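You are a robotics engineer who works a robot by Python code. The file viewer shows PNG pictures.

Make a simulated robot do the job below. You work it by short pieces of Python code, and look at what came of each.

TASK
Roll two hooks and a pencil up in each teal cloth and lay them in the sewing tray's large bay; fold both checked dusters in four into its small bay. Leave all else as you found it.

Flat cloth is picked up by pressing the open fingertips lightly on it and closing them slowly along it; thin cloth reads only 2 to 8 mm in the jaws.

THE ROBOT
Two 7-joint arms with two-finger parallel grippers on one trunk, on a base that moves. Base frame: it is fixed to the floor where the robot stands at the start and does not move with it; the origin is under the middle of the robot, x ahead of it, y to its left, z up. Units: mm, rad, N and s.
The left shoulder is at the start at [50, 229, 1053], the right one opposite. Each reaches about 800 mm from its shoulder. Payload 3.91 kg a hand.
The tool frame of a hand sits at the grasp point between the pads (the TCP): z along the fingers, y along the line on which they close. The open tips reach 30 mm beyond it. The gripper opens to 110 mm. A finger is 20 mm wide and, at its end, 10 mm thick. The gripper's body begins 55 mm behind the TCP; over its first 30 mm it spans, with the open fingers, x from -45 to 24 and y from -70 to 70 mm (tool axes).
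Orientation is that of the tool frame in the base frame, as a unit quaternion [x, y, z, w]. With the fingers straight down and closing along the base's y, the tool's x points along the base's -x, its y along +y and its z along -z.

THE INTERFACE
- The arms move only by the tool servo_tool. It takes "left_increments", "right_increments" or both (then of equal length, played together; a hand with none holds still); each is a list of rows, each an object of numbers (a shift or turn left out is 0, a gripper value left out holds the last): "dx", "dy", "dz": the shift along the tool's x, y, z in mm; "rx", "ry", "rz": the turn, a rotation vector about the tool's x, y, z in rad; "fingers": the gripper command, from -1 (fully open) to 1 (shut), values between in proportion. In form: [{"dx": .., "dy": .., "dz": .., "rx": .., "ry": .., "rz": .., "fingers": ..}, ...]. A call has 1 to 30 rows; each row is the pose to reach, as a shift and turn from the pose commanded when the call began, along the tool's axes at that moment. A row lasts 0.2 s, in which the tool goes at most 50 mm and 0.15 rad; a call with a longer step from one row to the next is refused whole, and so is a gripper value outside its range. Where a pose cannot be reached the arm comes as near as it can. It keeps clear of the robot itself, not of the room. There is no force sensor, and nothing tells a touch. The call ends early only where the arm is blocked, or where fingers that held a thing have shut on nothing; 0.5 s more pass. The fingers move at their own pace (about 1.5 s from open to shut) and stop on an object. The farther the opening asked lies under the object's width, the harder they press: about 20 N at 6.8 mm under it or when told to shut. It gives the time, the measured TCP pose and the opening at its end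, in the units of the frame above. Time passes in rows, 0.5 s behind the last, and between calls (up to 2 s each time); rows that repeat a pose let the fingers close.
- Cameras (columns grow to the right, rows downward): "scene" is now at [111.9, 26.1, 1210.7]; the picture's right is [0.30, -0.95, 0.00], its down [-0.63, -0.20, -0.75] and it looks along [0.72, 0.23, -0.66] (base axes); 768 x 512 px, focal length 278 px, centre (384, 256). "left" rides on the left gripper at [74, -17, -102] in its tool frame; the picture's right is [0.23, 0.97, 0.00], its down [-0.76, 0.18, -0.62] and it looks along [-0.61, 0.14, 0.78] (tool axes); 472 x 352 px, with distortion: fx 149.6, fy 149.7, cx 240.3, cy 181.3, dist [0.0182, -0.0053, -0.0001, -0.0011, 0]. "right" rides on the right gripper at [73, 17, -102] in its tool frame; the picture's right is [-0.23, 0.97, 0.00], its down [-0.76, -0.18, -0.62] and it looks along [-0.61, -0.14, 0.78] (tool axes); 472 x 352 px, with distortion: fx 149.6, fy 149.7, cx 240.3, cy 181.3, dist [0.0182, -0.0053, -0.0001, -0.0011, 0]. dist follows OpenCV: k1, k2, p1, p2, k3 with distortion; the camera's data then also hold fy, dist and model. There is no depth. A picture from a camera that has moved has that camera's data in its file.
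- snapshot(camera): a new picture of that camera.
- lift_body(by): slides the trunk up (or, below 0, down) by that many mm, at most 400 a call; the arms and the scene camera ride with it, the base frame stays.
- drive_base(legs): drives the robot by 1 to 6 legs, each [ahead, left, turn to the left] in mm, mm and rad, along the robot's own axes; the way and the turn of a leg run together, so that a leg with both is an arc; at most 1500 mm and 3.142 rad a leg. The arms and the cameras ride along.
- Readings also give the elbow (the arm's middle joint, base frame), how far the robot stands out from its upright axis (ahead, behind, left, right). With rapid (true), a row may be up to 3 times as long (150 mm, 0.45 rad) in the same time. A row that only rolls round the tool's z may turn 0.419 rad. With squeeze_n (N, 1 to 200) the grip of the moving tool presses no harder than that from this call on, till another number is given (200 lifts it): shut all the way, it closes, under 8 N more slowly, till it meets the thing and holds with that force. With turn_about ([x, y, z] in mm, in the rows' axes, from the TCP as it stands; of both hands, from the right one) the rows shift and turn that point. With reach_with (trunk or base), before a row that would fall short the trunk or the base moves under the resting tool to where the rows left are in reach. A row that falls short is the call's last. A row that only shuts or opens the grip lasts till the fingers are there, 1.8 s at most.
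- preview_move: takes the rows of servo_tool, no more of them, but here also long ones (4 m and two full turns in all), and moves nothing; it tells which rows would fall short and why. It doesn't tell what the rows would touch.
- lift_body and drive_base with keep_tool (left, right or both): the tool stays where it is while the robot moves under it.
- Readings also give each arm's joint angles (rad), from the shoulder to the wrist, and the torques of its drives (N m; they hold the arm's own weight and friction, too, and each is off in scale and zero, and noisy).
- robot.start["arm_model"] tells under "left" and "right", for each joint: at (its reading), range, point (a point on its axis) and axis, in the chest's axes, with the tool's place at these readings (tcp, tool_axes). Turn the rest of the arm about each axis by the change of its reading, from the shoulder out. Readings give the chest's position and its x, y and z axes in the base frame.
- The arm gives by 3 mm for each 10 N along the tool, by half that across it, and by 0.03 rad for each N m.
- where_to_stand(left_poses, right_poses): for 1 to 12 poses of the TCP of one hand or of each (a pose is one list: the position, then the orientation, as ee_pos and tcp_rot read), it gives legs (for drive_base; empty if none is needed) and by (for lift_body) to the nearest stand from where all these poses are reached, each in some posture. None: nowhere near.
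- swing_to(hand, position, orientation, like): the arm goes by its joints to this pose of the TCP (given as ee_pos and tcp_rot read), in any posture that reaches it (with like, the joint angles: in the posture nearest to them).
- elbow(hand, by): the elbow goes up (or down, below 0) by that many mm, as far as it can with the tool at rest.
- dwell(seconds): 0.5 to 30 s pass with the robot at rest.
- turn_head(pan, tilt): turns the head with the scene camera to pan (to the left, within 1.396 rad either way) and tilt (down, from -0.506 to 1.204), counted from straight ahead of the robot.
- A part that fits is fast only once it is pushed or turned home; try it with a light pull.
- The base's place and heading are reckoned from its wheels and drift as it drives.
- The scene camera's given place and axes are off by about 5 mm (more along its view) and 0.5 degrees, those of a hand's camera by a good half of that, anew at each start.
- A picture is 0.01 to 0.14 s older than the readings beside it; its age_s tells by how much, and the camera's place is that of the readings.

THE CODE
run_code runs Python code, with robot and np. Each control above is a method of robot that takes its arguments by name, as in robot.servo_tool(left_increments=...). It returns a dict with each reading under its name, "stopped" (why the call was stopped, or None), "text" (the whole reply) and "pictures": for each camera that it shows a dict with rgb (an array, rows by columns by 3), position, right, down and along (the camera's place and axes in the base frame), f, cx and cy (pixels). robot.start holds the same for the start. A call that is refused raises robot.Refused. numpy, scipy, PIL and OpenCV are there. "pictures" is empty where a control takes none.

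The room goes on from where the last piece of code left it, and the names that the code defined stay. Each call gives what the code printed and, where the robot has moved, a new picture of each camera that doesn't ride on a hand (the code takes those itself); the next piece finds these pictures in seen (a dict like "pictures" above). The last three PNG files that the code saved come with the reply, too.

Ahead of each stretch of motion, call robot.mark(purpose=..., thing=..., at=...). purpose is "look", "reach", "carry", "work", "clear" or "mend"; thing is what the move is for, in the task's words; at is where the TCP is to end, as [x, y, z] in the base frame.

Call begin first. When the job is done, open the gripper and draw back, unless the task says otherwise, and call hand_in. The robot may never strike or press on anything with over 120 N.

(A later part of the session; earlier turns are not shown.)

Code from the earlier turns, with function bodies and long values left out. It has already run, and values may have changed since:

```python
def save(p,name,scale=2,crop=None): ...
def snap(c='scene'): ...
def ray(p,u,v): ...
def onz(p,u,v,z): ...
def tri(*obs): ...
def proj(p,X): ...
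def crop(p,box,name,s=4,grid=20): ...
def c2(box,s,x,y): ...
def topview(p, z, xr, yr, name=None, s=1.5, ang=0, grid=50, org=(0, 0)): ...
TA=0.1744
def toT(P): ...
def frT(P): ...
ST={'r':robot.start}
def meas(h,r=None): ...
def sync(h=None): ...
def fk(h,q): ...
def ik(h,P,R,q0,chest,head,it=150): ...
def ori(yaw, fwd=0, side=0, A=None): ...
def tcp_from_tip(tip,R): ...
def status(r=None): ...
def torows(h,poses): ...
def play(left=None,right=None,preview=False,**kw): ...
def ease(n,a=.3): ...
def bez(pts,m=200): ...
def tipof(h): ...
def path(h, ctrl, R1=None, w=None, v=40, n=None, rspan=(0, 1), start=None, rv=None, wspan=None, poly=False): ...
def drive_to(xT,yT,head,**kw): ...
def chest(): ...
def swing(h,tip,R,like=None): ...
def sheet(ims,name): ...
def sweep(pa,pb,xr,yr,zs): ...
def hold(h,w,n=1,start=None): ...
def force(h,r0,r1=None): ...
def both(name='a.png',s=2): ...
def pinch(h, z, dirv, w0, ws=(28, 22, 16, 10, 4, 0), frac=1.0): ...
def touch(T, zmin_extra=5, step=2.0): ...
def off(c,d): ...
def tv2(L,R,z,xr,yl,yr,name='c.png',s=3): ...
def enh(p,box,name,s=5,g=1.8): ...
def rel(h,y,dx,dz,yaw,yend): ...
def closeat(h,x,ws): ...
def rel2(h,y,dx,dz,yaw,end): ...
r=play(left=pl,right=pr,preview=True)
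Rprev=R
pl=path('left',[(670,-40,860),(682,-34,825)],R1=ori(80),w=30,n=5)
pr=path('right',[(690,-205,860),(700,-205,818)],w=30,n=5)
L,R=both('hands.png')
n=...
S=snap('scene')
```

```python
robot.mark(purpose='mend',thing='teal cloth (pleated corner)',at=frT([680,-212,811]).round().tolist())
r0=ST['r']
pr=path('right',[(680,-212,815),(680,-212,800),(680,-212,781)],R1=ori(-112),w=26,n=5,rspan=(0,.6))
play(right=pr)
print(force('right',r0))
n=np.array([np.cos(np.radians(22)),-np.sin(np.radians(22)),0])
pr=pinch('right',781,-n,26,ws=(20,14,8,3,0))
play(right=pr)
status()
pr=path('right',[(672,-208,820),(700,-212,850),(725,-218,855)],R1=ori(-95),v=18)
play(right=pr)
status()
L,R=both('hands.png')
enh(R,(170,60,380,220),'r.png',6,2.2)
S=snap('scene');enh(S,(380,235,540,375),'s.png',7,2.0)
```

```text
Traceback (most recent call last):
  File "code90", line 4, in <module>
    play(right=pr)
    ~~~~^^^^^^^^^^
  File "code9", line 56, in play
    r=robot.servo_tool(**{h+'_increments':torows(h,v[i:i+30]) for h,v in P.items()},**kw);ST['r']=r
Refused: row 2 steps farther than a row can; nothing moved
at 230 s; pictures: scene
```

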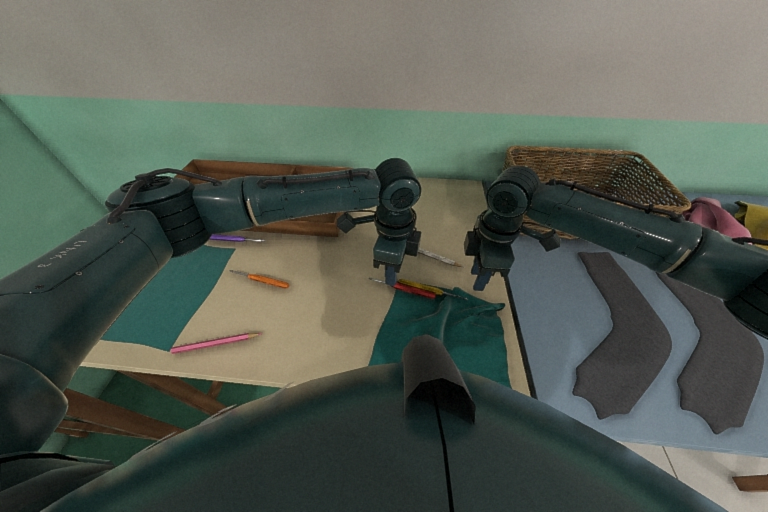

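```python
r0=ST['r']
pr=path('right',[(680,-212,815),(680,-212,800),(680,-212,781)],R1=ori(-112),w=26,v=14,rspan=(0,.6))
play(right=pr)
print(force('right',r0))
n=np.array([np.cos(np.radians(22)),-np.sin(np.radians(22)),0])
pr=pinch('right',781,-n,26,ws=(20,14,8,3,0))
play(right=pr)
status()
pr=path('right',[(672,-208,820),(700,-212,850),(725,-218,855)],R1=ori(-95),v=18)
play(right=pr)
status()
L,R=both('hands.png')
enh(R,(170,60,380,220),'r.png',6,2.2)
S=snap('scene');enh(S,(380,235,540,375),'s.png',7,2.0)
```

```text
[-0.2  0.7 -4.4]
left tipT [682.  -33.7 825.1] w 29.5 err [0.1 0.2 0.1] 0.005 q [ 1.3   0.3  -1.52  1.56  1.31 -1.54 -0.5 ] tq [19.03, -0.75, 6.33, 1.83, -0.01, 0.0, 0.12]
right tipT [ 669.6 -208.   782.4] w 2.0 err [ 0.2 -0.3  1.4] 0.003 q [ 1.1   0.66 -1.4   1.75  1.18 -1.51 -0.11] tq [10.6, 0.0, 4.66, 1.67, 0.1, 0.22, 0.05]
t 233.4 stopped None base [236.8, -21.3, 0.184] chest [235.9, -21.8, 1141.7] out [520.0, 300.0, 360.0, 470.0]
left tipT [682.2 -33.6 825. ] w 29.5 err [0.3 0.3 0. ] 0.005 q [ 1.3   0.3  -1.52  1.56  1.31 -1.54 -0.5 ] tq [19.07, -1.0, 5.9, 2.22, 0.02, 0.03, 0.13]
right tipT [ 725.  -217.6  855.1] w 2.0 err [0.  0.4 0.1] 0.001 q [ 1.26  0.61 -1.34  1.59  1.32 -1.62 -0.53] tq [14.94, -0.22, 6.09, 1.39, -0.12, 0.24, 0.01]
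t 235.4 stopped None base [236.8, -21.3, 0.184] chest [236.2, -21.7, 1141.7] out [550.0, 300.0, 360.0, 460.0]
at 236 s; pictures: scene, hands.png, r.png, s.png
```

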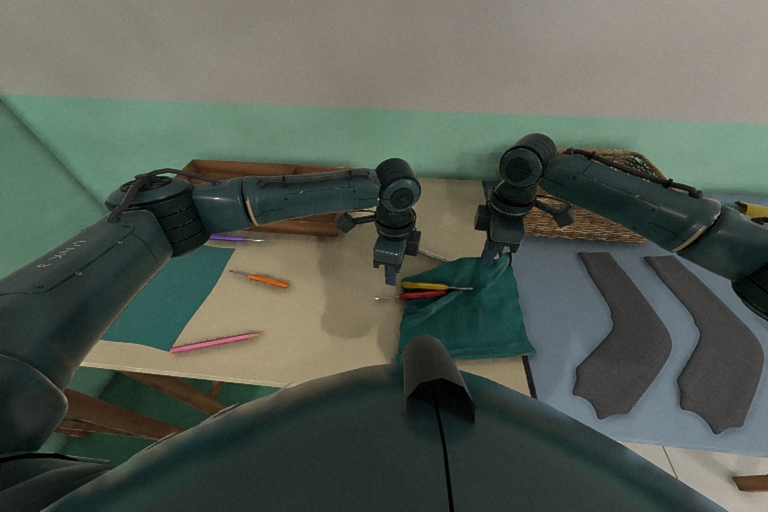

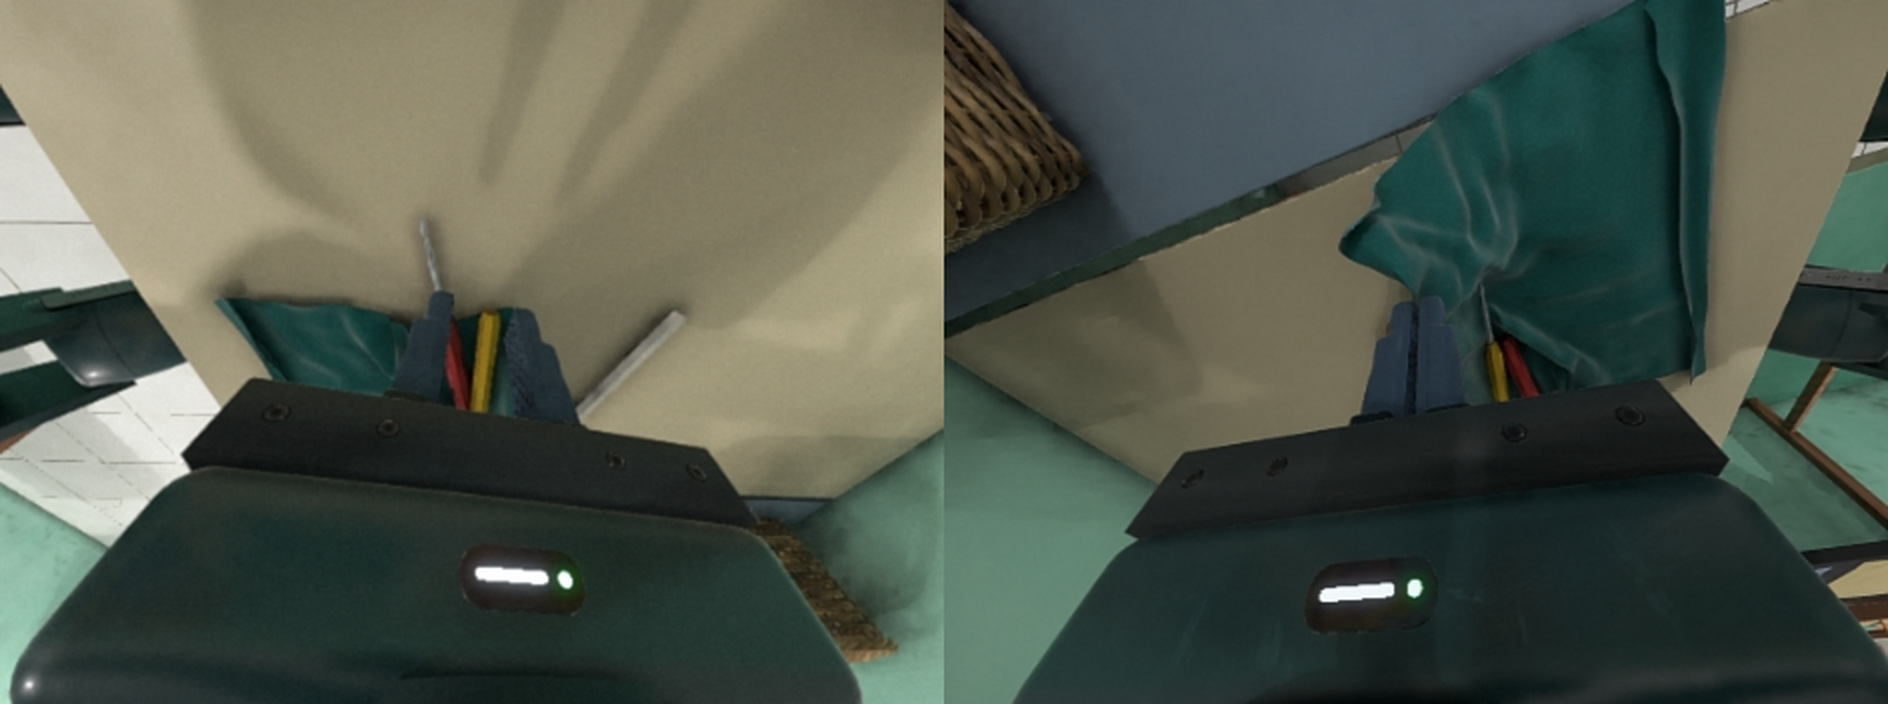

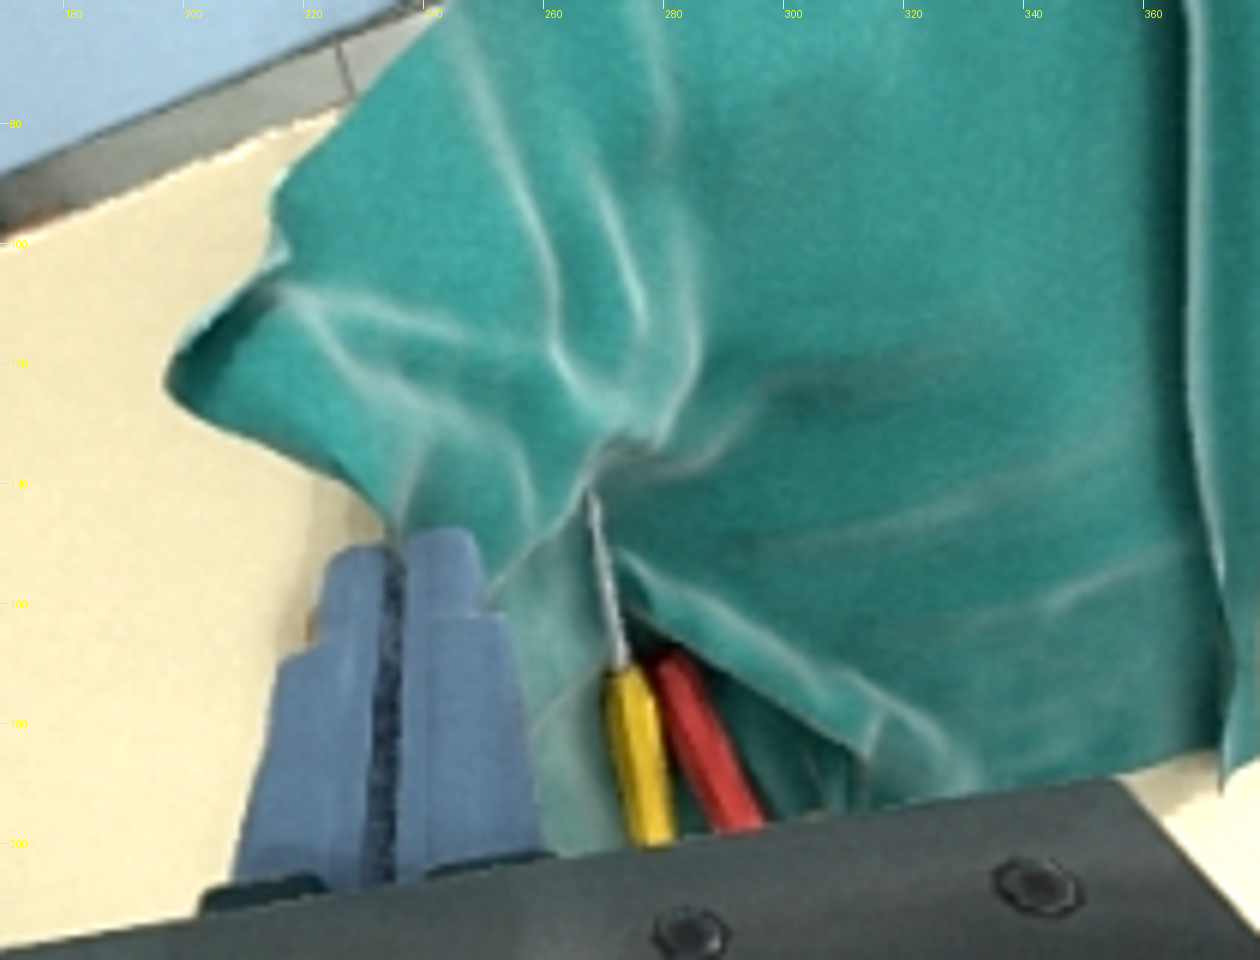

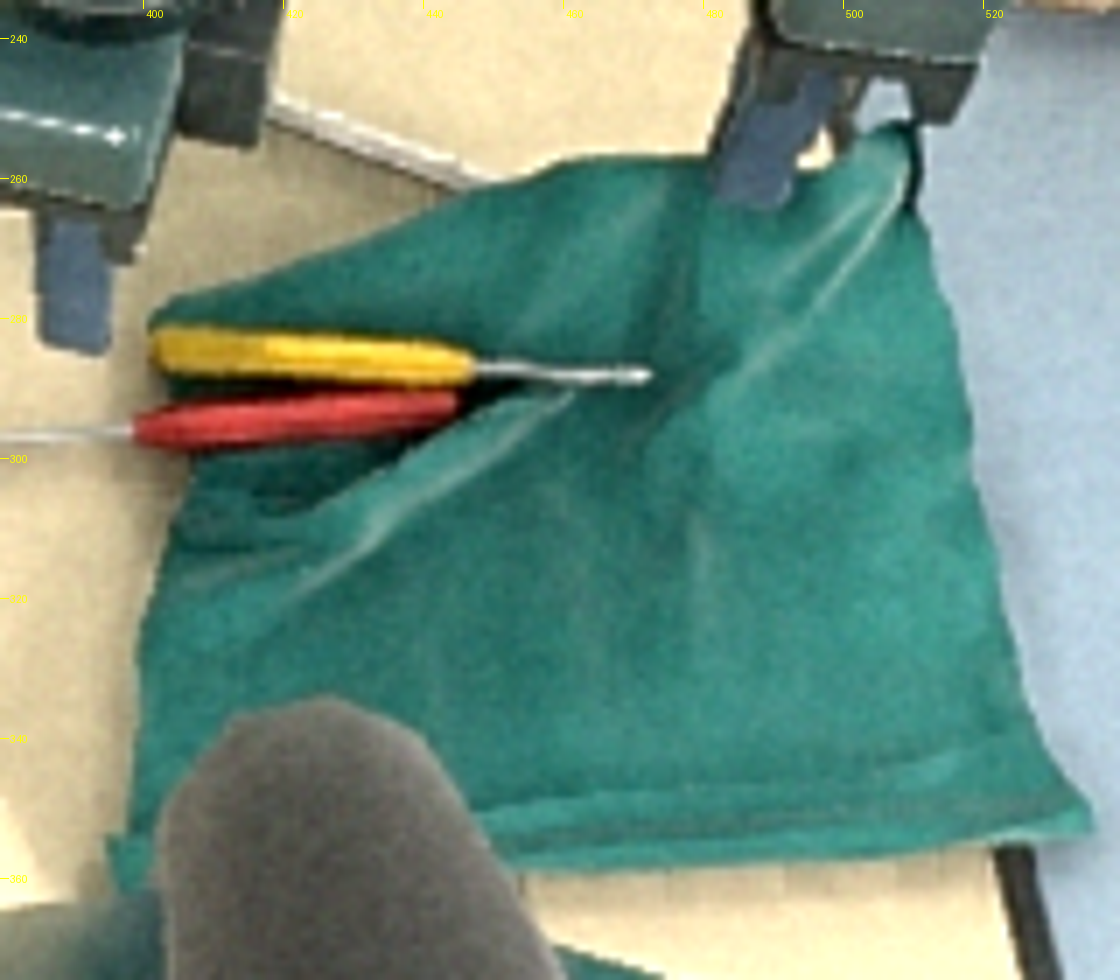

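```python
topview(L,793,(620,760),(-150,50),'c1.png',5,ang=TA,grid=20);
topview(S,793,(500,830),(-320,60),'t.png',3,ang=TA);
enh(L,(170,90,300,220),'l.png',7,2.0)
print(toT(onz(L,211.5,110,792)).round(), toT(onz(L,244,157,793)).round(),toT(onz(L,240,204,793)).round(),toT(onz(L,229,200,793)).round())
```

```text
[650.   2. 792.] [687. -50. 793.] [ 687. -135.  793.] [ 669. -127.  793.]
at 236 s; pictures: c1.png, t.png, l.png
```

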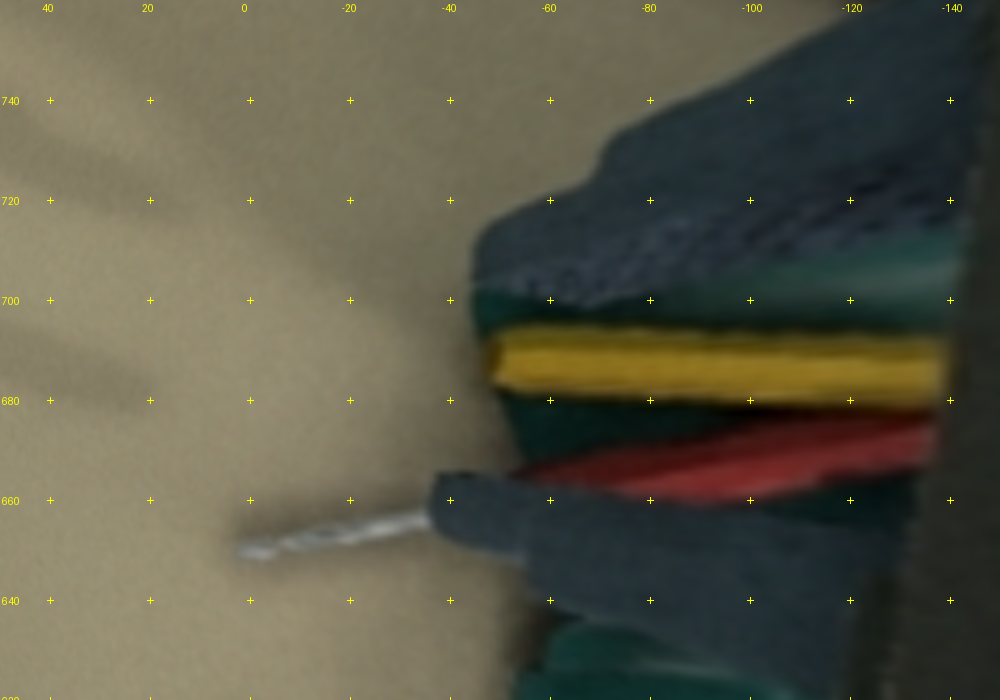

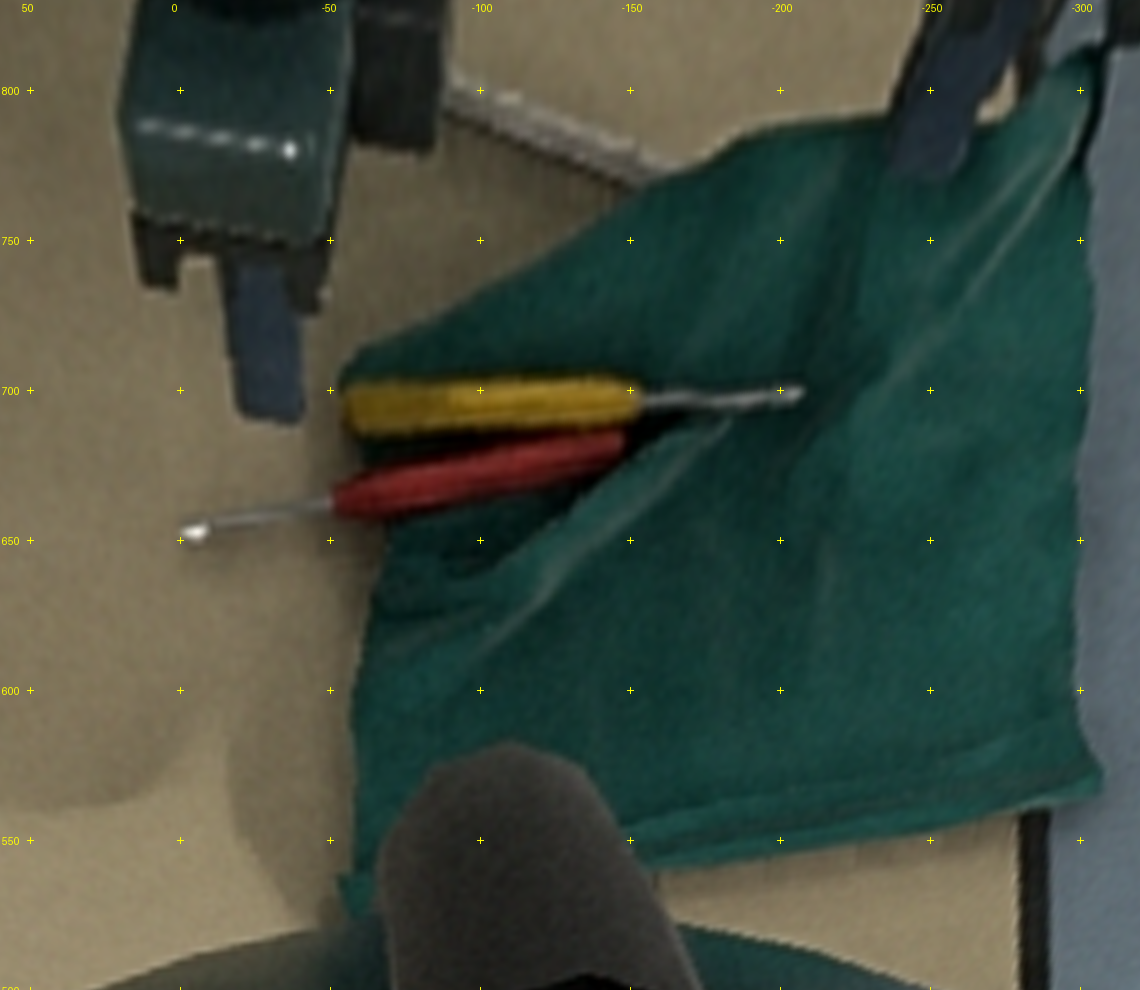

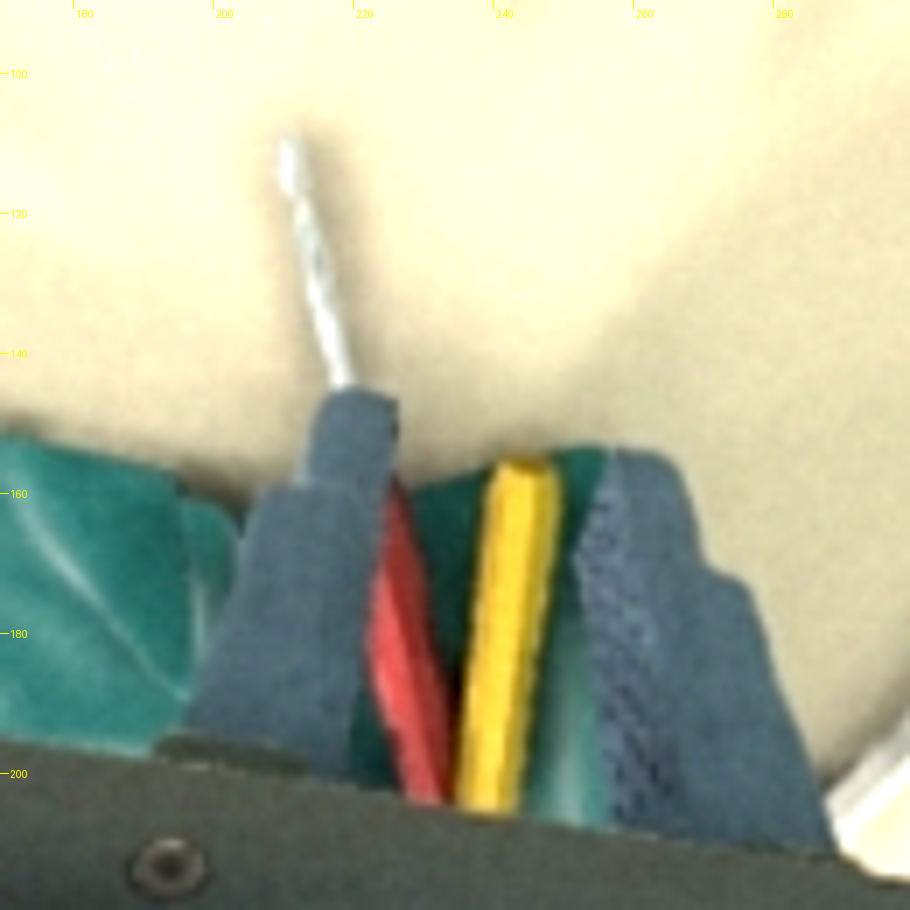

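```python
robot.mark(purpose='mend',thing='red hook (off the cloth)',at=frT([662,-61,815]).round().tolist())
pl=path('left',[(662,-61,825),(662,-61,808),(662,-61,784.5)],R1=ori(98),w=18,v=16,rspan=(0,.6))
play(left=pl)
play(left=hold('left',4,1),squeeze_n=10)
print(ST['r']['left_opening'] if 'left_opening' in ST['r'] else [k for k in ST['r']])
pl=path('left',[(662,-61,835),(650,-20,845)],v=22)
play(left=pl)
status()
L=snap('left');enh(L,(150,60,330,220),'l.png',6,2.0)
```

```text
['stopped', 'text', 't', 'left_ee_pos', 'left_tcp_rot', 'left_grip_width', 'left_joint angles', 'left_joint torques', 'left_elbow', 'right_ee_pos', 'right_tcp_rot', 'right_grip_width', 'right_joint angles', 'right_joint torques', 'right_elbow', "left joints allow a turn about the tool's z of", 'trunk travel left (down, up)', 'robot x, y, heading', 'stands out', 'chest position', 'chest axes', 'head pan, tilt', 'pictures']
left tipT [649.9 -19.5 845.3] w 13.2 err [-0.1  0.5  0.3] 0.001 q [ 1.29  0.39 -1.48  1.74  1.31 -1.6  -0.1 ] tq [18.28, -1.38, 6.11, 1.94, 0.03, -0.11, -0.01]
right tipT [ 724.7 -217.9  854.9] w 2.0 err [-0.3  0.1 -0.1] 0.004 q [ 1.26  0.61 -1.34  1.59  1.32 -1.62 -0.53] tq [14.64, 0.22, 6.55, 1.67, -0.08, 0.25, 0.07]
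t 239.2 stopped None base [236.8, -21.3, 0.184] chest [236.1, -21.7, 1141.9] out [550.0, 300.0, 380.0, 460.0]
at 239 s; pictures: scene, l.png
```

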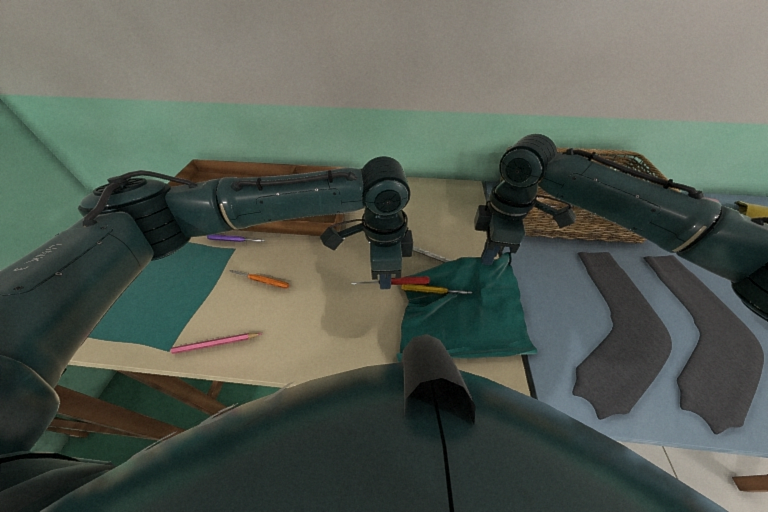

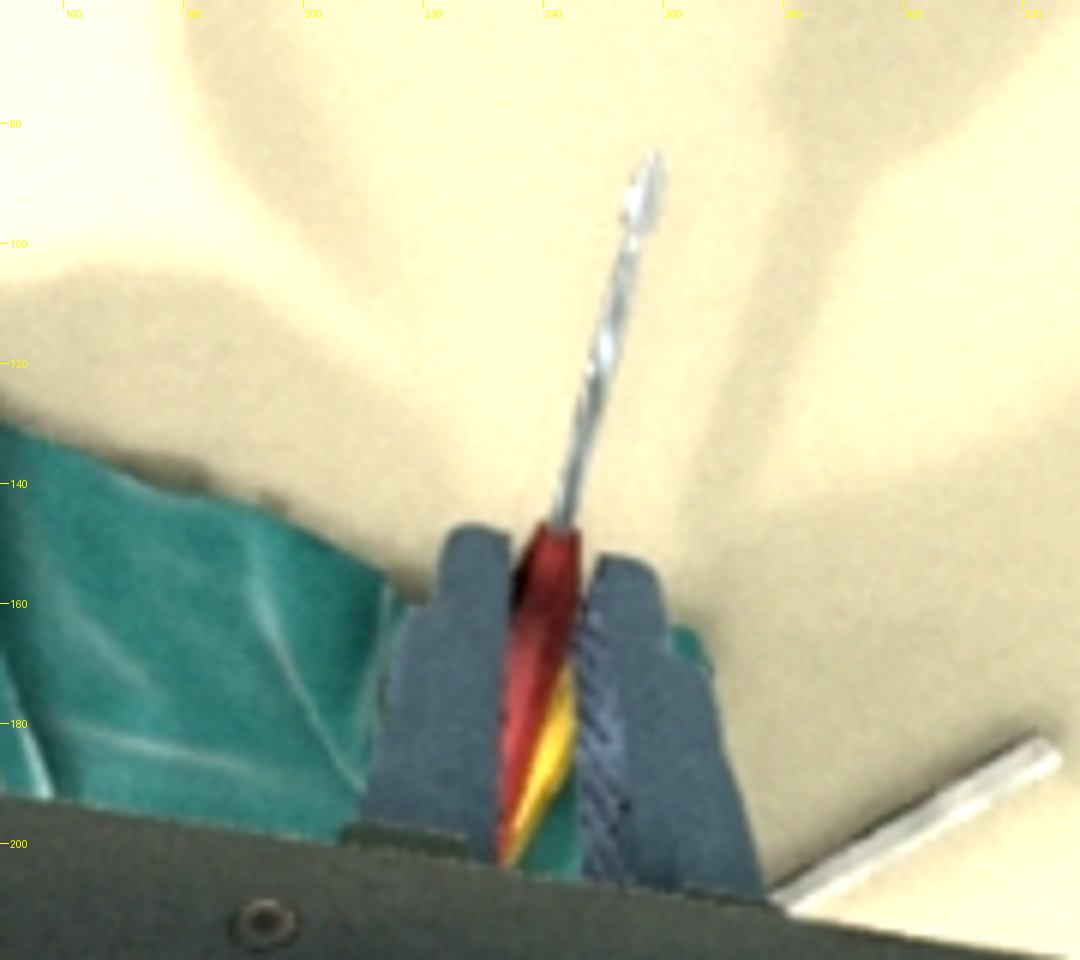

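```python
pl=path('left',[(620,90,855),(610,125,830),(610,125,783.5)],R1=ori(90),v=28)
play(left=pl)
pl=hold('left',22,1)
pl+=path('left',[(610,125,850),(660,-20,860),(680,-72,835)],w=24,start=pl[-1],v=36)
play(left=pl)
status()
L=snap('left');topview(L,793,(620,760),(-150,0),'c1.png',6,ang=TA,grid=20);
```

```text
left tipT [680.2 -72.4 834.9] w 22.2 err [ 0.3 -0.4 -0.1] 0.004 q [ 1.3   0.19 -1.49  1.48  1.3  -1.57 -0.3 ] tq [18.8, -0.71, 5.67, 3.06, -0.1, 0.09, 0.09]
right tipT [ 724.8 -217.9  854.9] w 2.0 err [-0.2  0.1 -0.1] 0.004 q [ 1.26  0.61 -1.34  1.59  1.32 -1.62 -0.53] tq [14.17, 0.56, 6.22, 1.38, -0.06, 0.34, 0.0]
t 244.0 stopped None base [236.8, -21.3, 0.184] chest [236.2, -22.0, 1142.0] out [550.0, 300.0, 330.0, 460.0]
at 244 s; pictures: scene, c1.png
```

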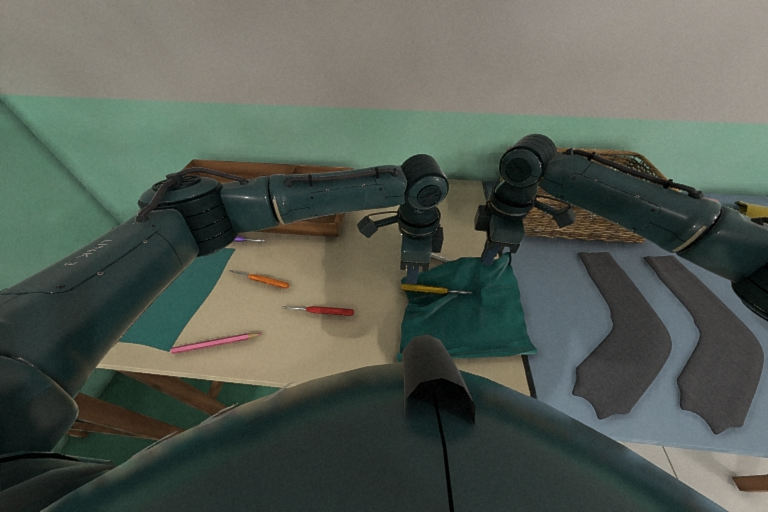

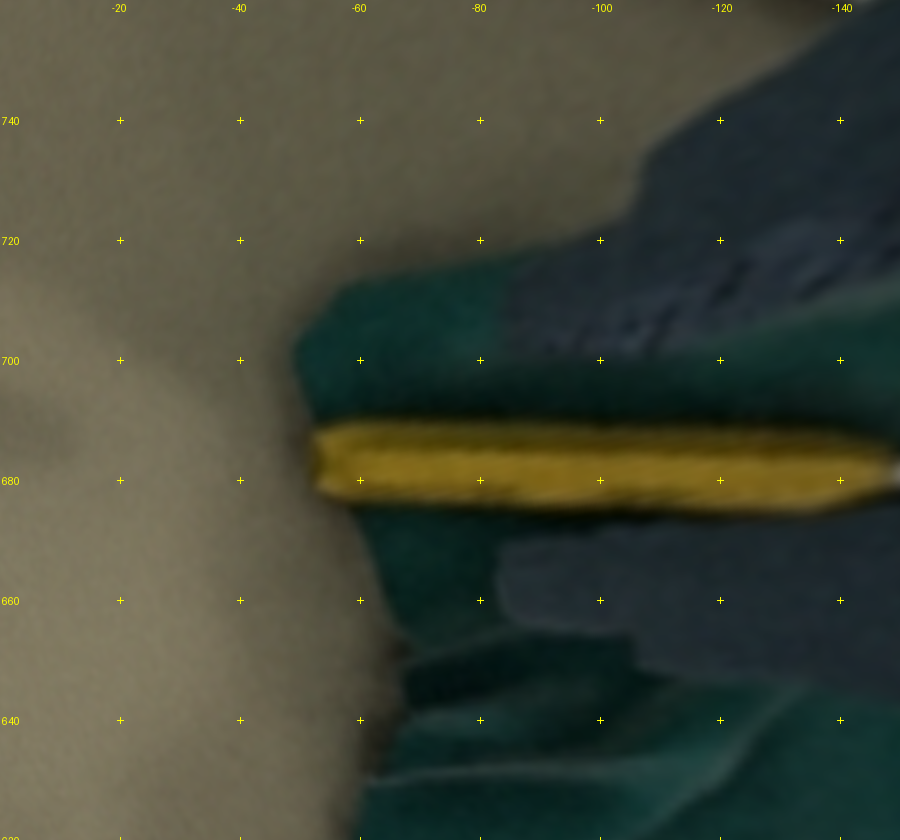

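```python
robot.mark(purpose='mend',thing='yellow hook (off the cloth)',at=frT([682,-70,815]).round().tolist())
pl=path('left',[(682.5,-70,815),(682.5,-70,785)],w=19,v=16)
play(left=pl)
play(left=hold('left',4,1),squeeze_n=10)
pl=path('left',[(682,-70,835),(682,-30,848)],v=22)
play(left=pl)
status()
L=snap('left');enh(L,(150,60,330,220),'l.png',5,2.0)
```

```text
left tipT [682.4 -29.2 848. ] w 13.2 err [0.3 0.8 0. ] 0.004 q [ 1.31  0.32 -1.47  1.59  1.32 -1.59 -0.33] tq [18.85, -1.56, 5.86, 1.81, -0.02, -0.01, 0.05]
right tipT [ 724.8 -217.9  854.8] w 2.0 err [-0.2  0.1 -0.2] 0.004 q [ 1.25  0.61 -1.34  1.59  1.31 -1.62 -0.53] tq [14.62, -0.02, 6.31, 1.17, -0.11, 0.3, 0.03]
t 247.8 stopped None base [236.8, -21.3, 0.184] chest [235.8, -21.6, 1143.1] out [550.0, 300.0, 370.0, 460.0]
at 248 s; pictures: scene, l.png
```

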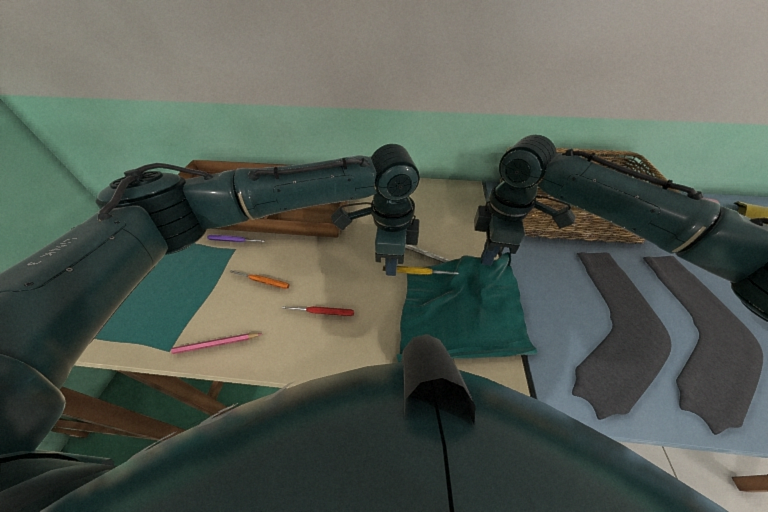

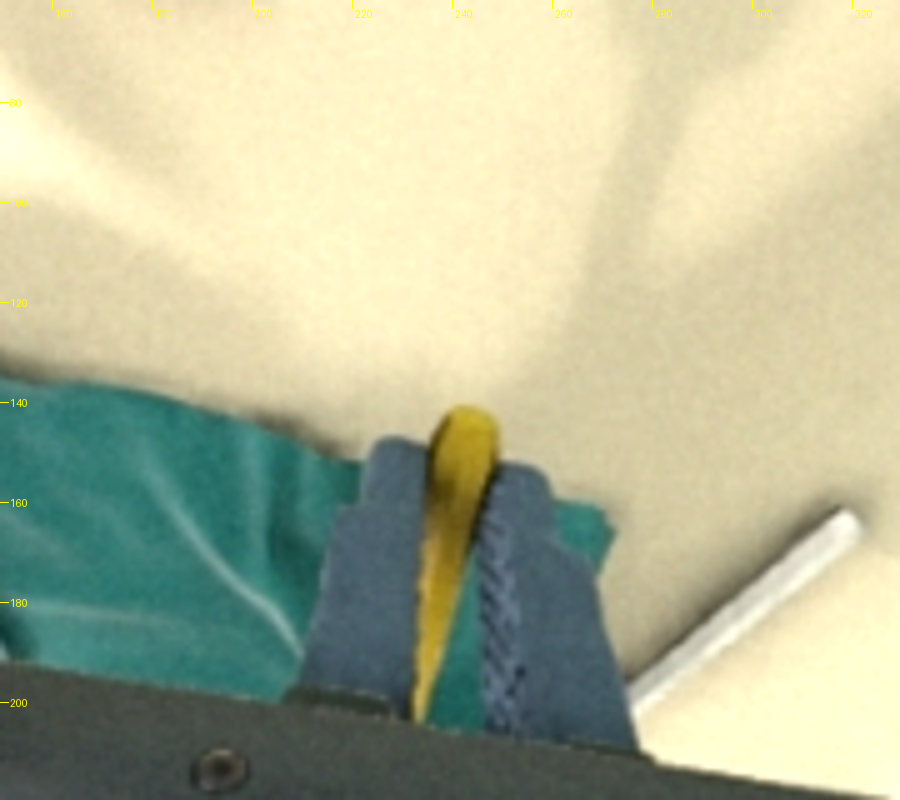

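```python
pl=path('left',[(720,130,858),(730,175,835),(730,175,783.5)],v=30)
play(left=pl)
pl=hold('left',22,1)
pl+=path('left',[(730,175,855),(720,0,865),(715,-62,835)],w=30,start=pl[-1],v=38)
robot.mark(purpose='mend',thing='teal cloth (far left corner)',at=frT([715,-75,810]).round().tolist())
play(left=pl,squeeze_n=200)
status()
Lp=L
L=snap('left');topview(L,787,(620,780),(-150,0),'c1.png',6,ang=TA,grid=20);
enh(L,(170,90,310,220),'l.png',6,2.0)
S=snap('scene');topview(S,787,(500,830),(-320,60),'t.png',3,ang=TA);
```

```text
left tipT [714.7 -62.4 834.7] w 30.2 err [-0.4 -0.4 -0.3] 0.004 q [ 1.31  0.18 -1.48  1.35  1.31 -1.56 -0.42] tq [20.45, -2.19, 5.76, 2.06, 0.0, -0.02, 0.06]
right tipT [ 724.8 -217.8  855. ] w 2.0 err [-0.2  0.2  0. ] 0.004 q [ 1.26  0.61 -1.34  1.59  1.32 -1.62 -0.53] tq [14.43, 0.59, 6.23, 1.76, -0.04, 0.34, 0.0]
t 253.3 stopped None base [236.8, -21.3, 0.184] chest [236.1, -21.6, 1141.7] out [550.0, 300.0, 330.0, 460.0]
at 253 s; pictures: scene, c1.png, l.png, t.png
```

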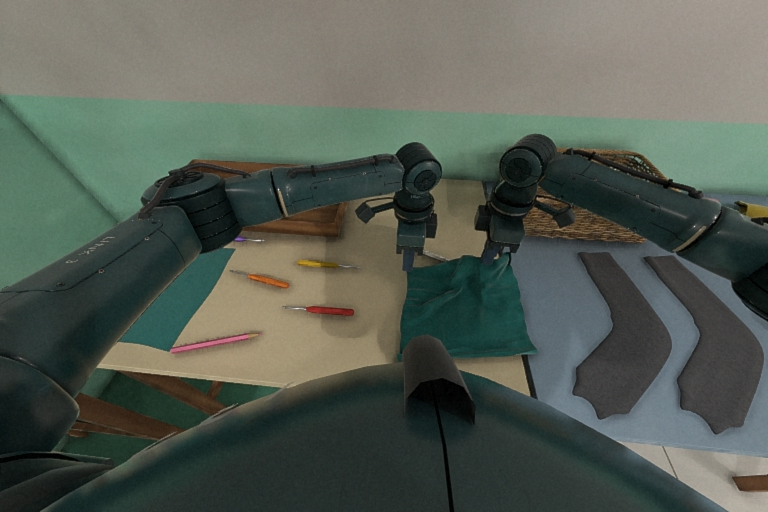

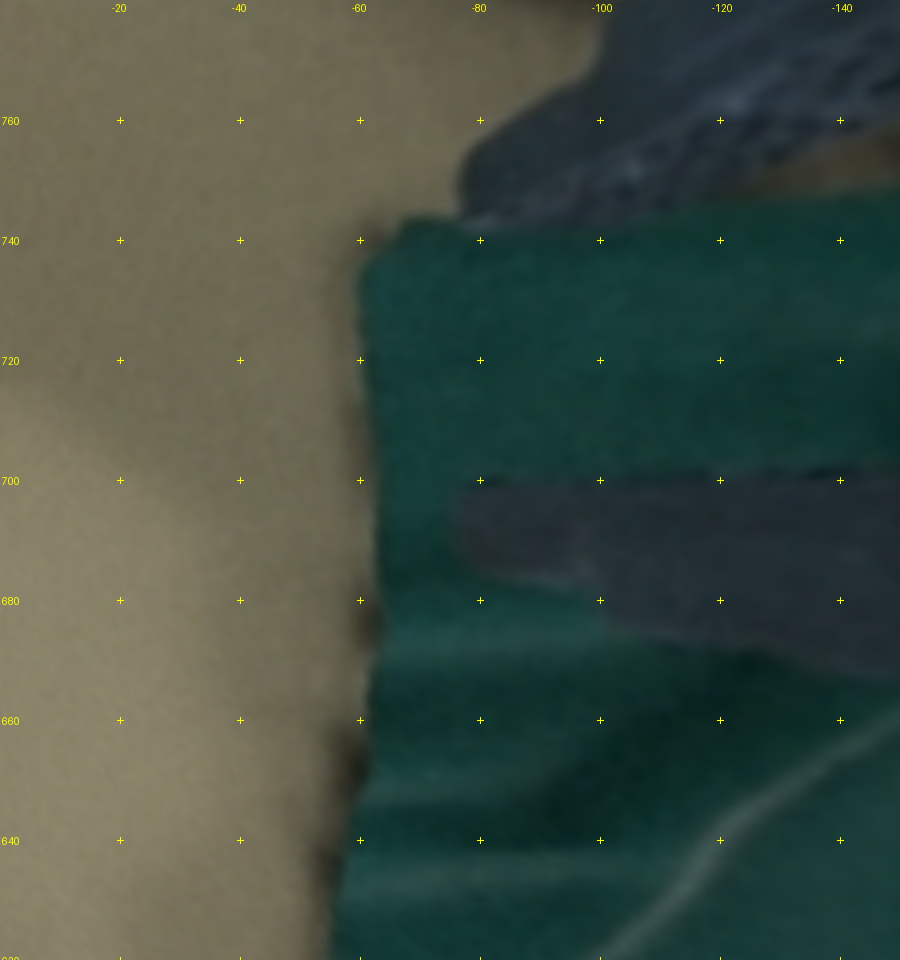

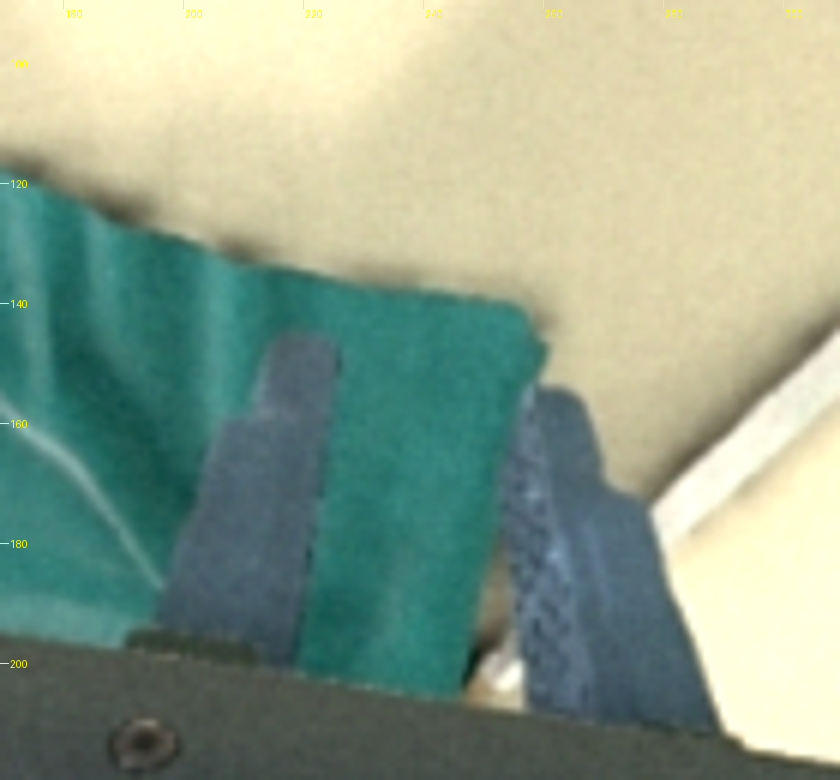

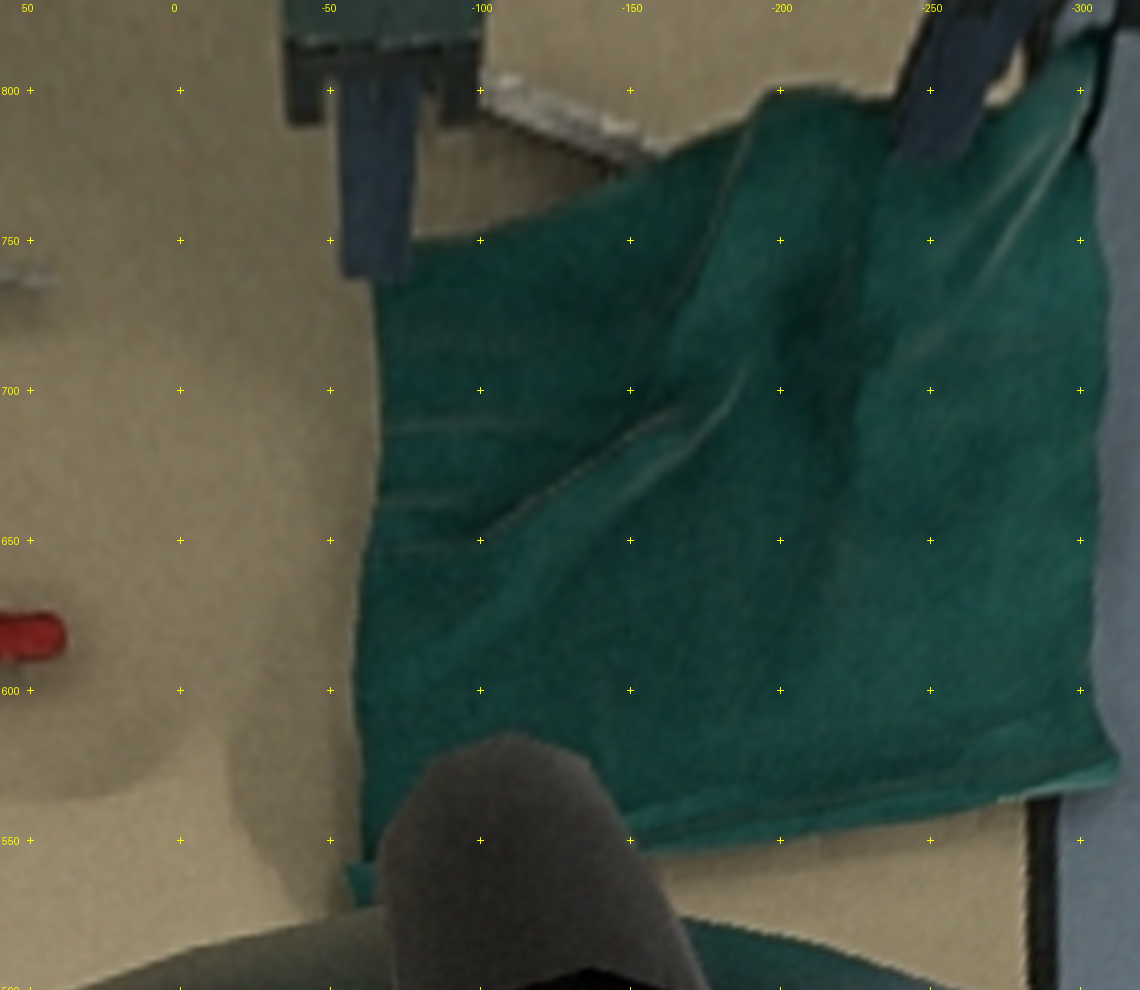

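```python
r0=ST['r']
pl=path('left',[(743,-80,830),(743,-80,805),(743,-80,778.5)],w=26,v=18)
play(left=pl)
print(force('left',r0))
play(left=pinch('left',778.5,(-1,0,0),26,ws=(20,14,8,3,0)))
status()
robot.mark(purpose='mend',thing='teal cloth (hang it straight)',at=frT([600,-10,1010]).round().tolist())
pl=path('left',[(730,-60,860),(690,-15,960),(620,-8,1010)],R1=ori(90,12),v=28)
pr=path('right',[(735,-205,890),(698,-185,965),(628,-183,1012)],R1=ori(-90,12),n=len(pl))
r=play(left=pl,right=pr,preview=True)
if 'every row' in r['text']: play(left=pl,right=pr)
status()
L,R=both('hands.png')
S=snap('scene');enh(S,(300,170,600,400),'s.png',4,2.0)
```

```text
[ 1.1 -1.7 -7.6]
left tipT [732.  -80.4 780.2] w 1.5 err [ 0.6 -0.3  1.7] 0.004 q [ 1.24  0.07 -1.53  1.12  1.27 -1.45 -0.51] tq [16.94, -2.05, 4.38, 1.96, 0.05, -0.04, 0.07]
right tipT [ 724.6 -217.8  855. ] w 2.0 err [-0.4  0.2  0. ] 0.004 q [ 1.26  0.61 -1.34  1.59  1.32 -1.62 -0.53] tq [14.32, -0.45, 5.93, 0.97, -0.04, 0.29, 0.03]
t 256.6 stopped None base [236.8, -21.3, 0.184] chest [235.8, -21.6, 1141.9] out [560.0, 300.0, 300.0, 460.0]
every row is in reach
left tipT [ 619.7   -8.1 1010.6] w 1.5 err [-0.4  0.1  0.6] 0.008 q [ 1.63  0.46 -1.35  2.04  1.52 -1.76 -0.01] tq [16.67, 0.7, 5.35, -1.22, -0.13, -0.93, 0.04]
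right tipT [ 627.7 -182.2 1012.4] w 2.0 err [-0.3  0.7  0.5] 0.006 q [ 1.62  0.69 -1.32  2.12  1.54 -1.76 -0.14] tq [12.22, 0.07, 5.42, -1.36, -0.31, -0.4, 0.08]
t 259.6 stopped None base [236.8, -21.3, 0.184] chest [236.1, -21.6, 1142.4] out [430.0, 300.0, 410.0, 480.0]
at 261 s; pictures: scene, hands.png, s.png
```

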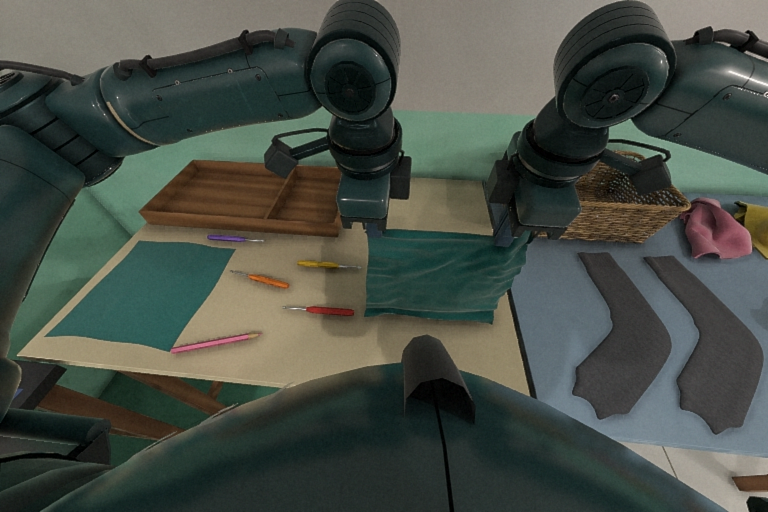

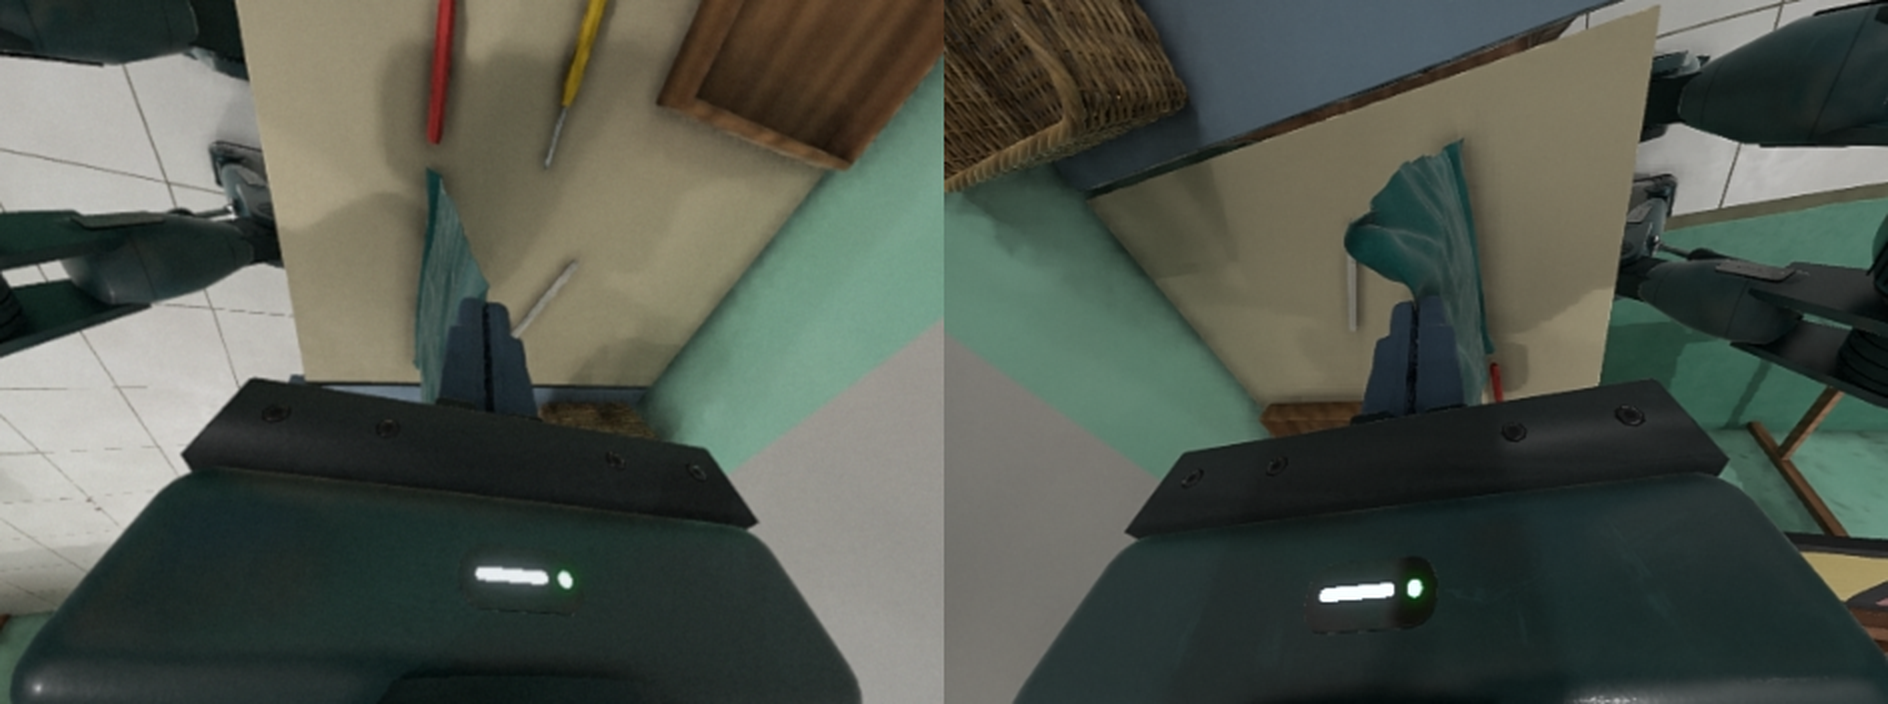

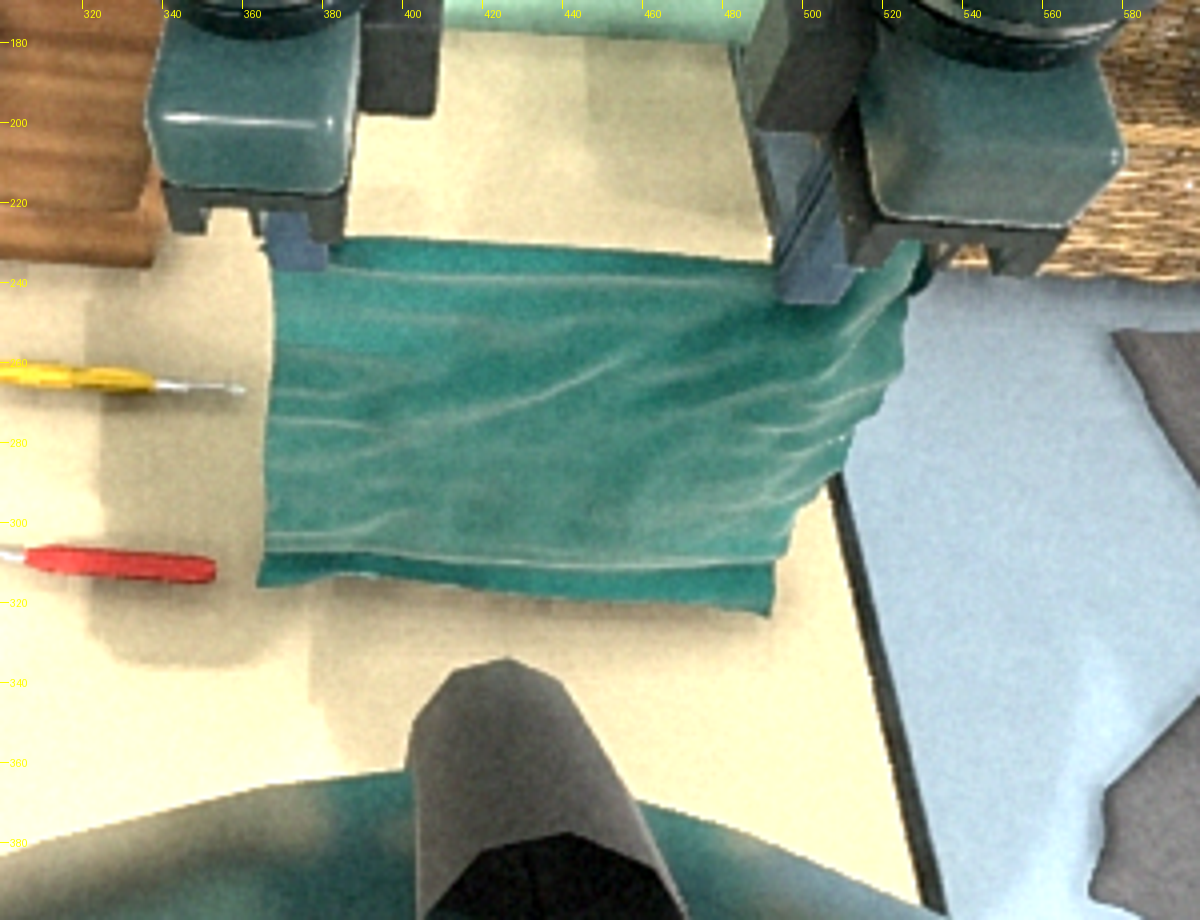

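```python
robot.mark(purpose='mend',thing='teal cloth (lay it flat)',at=frT([738,-10,818]).round().tolist())
a=path('left',[(600,-9,1040),(530,-10,1040),(515,-10,1018)],R1=ori(90,0),v=25)
b=path('right',[(608,-181,1042),(538,-181,1042),(523,-181,1020)],R1=ori(-90,0),n=len(a))
a2=path('left',[(540,-10,990),(640,-10,900),(720,-10,815),(738,-10,789)],R1=ori(90,-12),v=26,start=a[-1],poly=True)
b2=path('right',[(548,-181,992),(648,-181,902),(728,-181,817),(746,-181,791)],R1=ori(-90,-12),n=len(a2),start=b[-1],poly=True)
r=play(left=a+a2,right=b+b2,preview=True)
if 'every row' in r['text']:
    play(left=a,right=b);play(left=a2,right=b2)
status()
L,R=both('hands.png')
S=snap('scene');topview(S,787,(480,830),(-300,80),'t.png',3,ang=TA);
```

```text
every row is in reach
left tipT [738.4 -10.2 788.8] w 1.5 err [ 0.2 -0.1 -0.1] 0.008 q [ 1.34  0.16 -1.63  1.01  1.58 -1.5  -0.74] tq [20.91, -1.21, 4.61, 0.66, 0.0, -0.21, 0.0]
right tipT [ 745.9 -181.   790.8] w 2.0 err [-0.1  0.1 -0.1] 0.003 q [ 1.31  0.34 -1.56  1.11  1.53 -1.54 -0.8 ] tq [16.3, 0.12, 4.91, 1.03, -0.08, 0.06, 0.15]
t 266.0 stopped None base [236.8, -21.3, 0.184] chest [235.8, -21.5, 1141.9] out [620.0, 300.0, 320.0, 380.0]
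at 266 s; pictures: scene, hands.png, t.png
```

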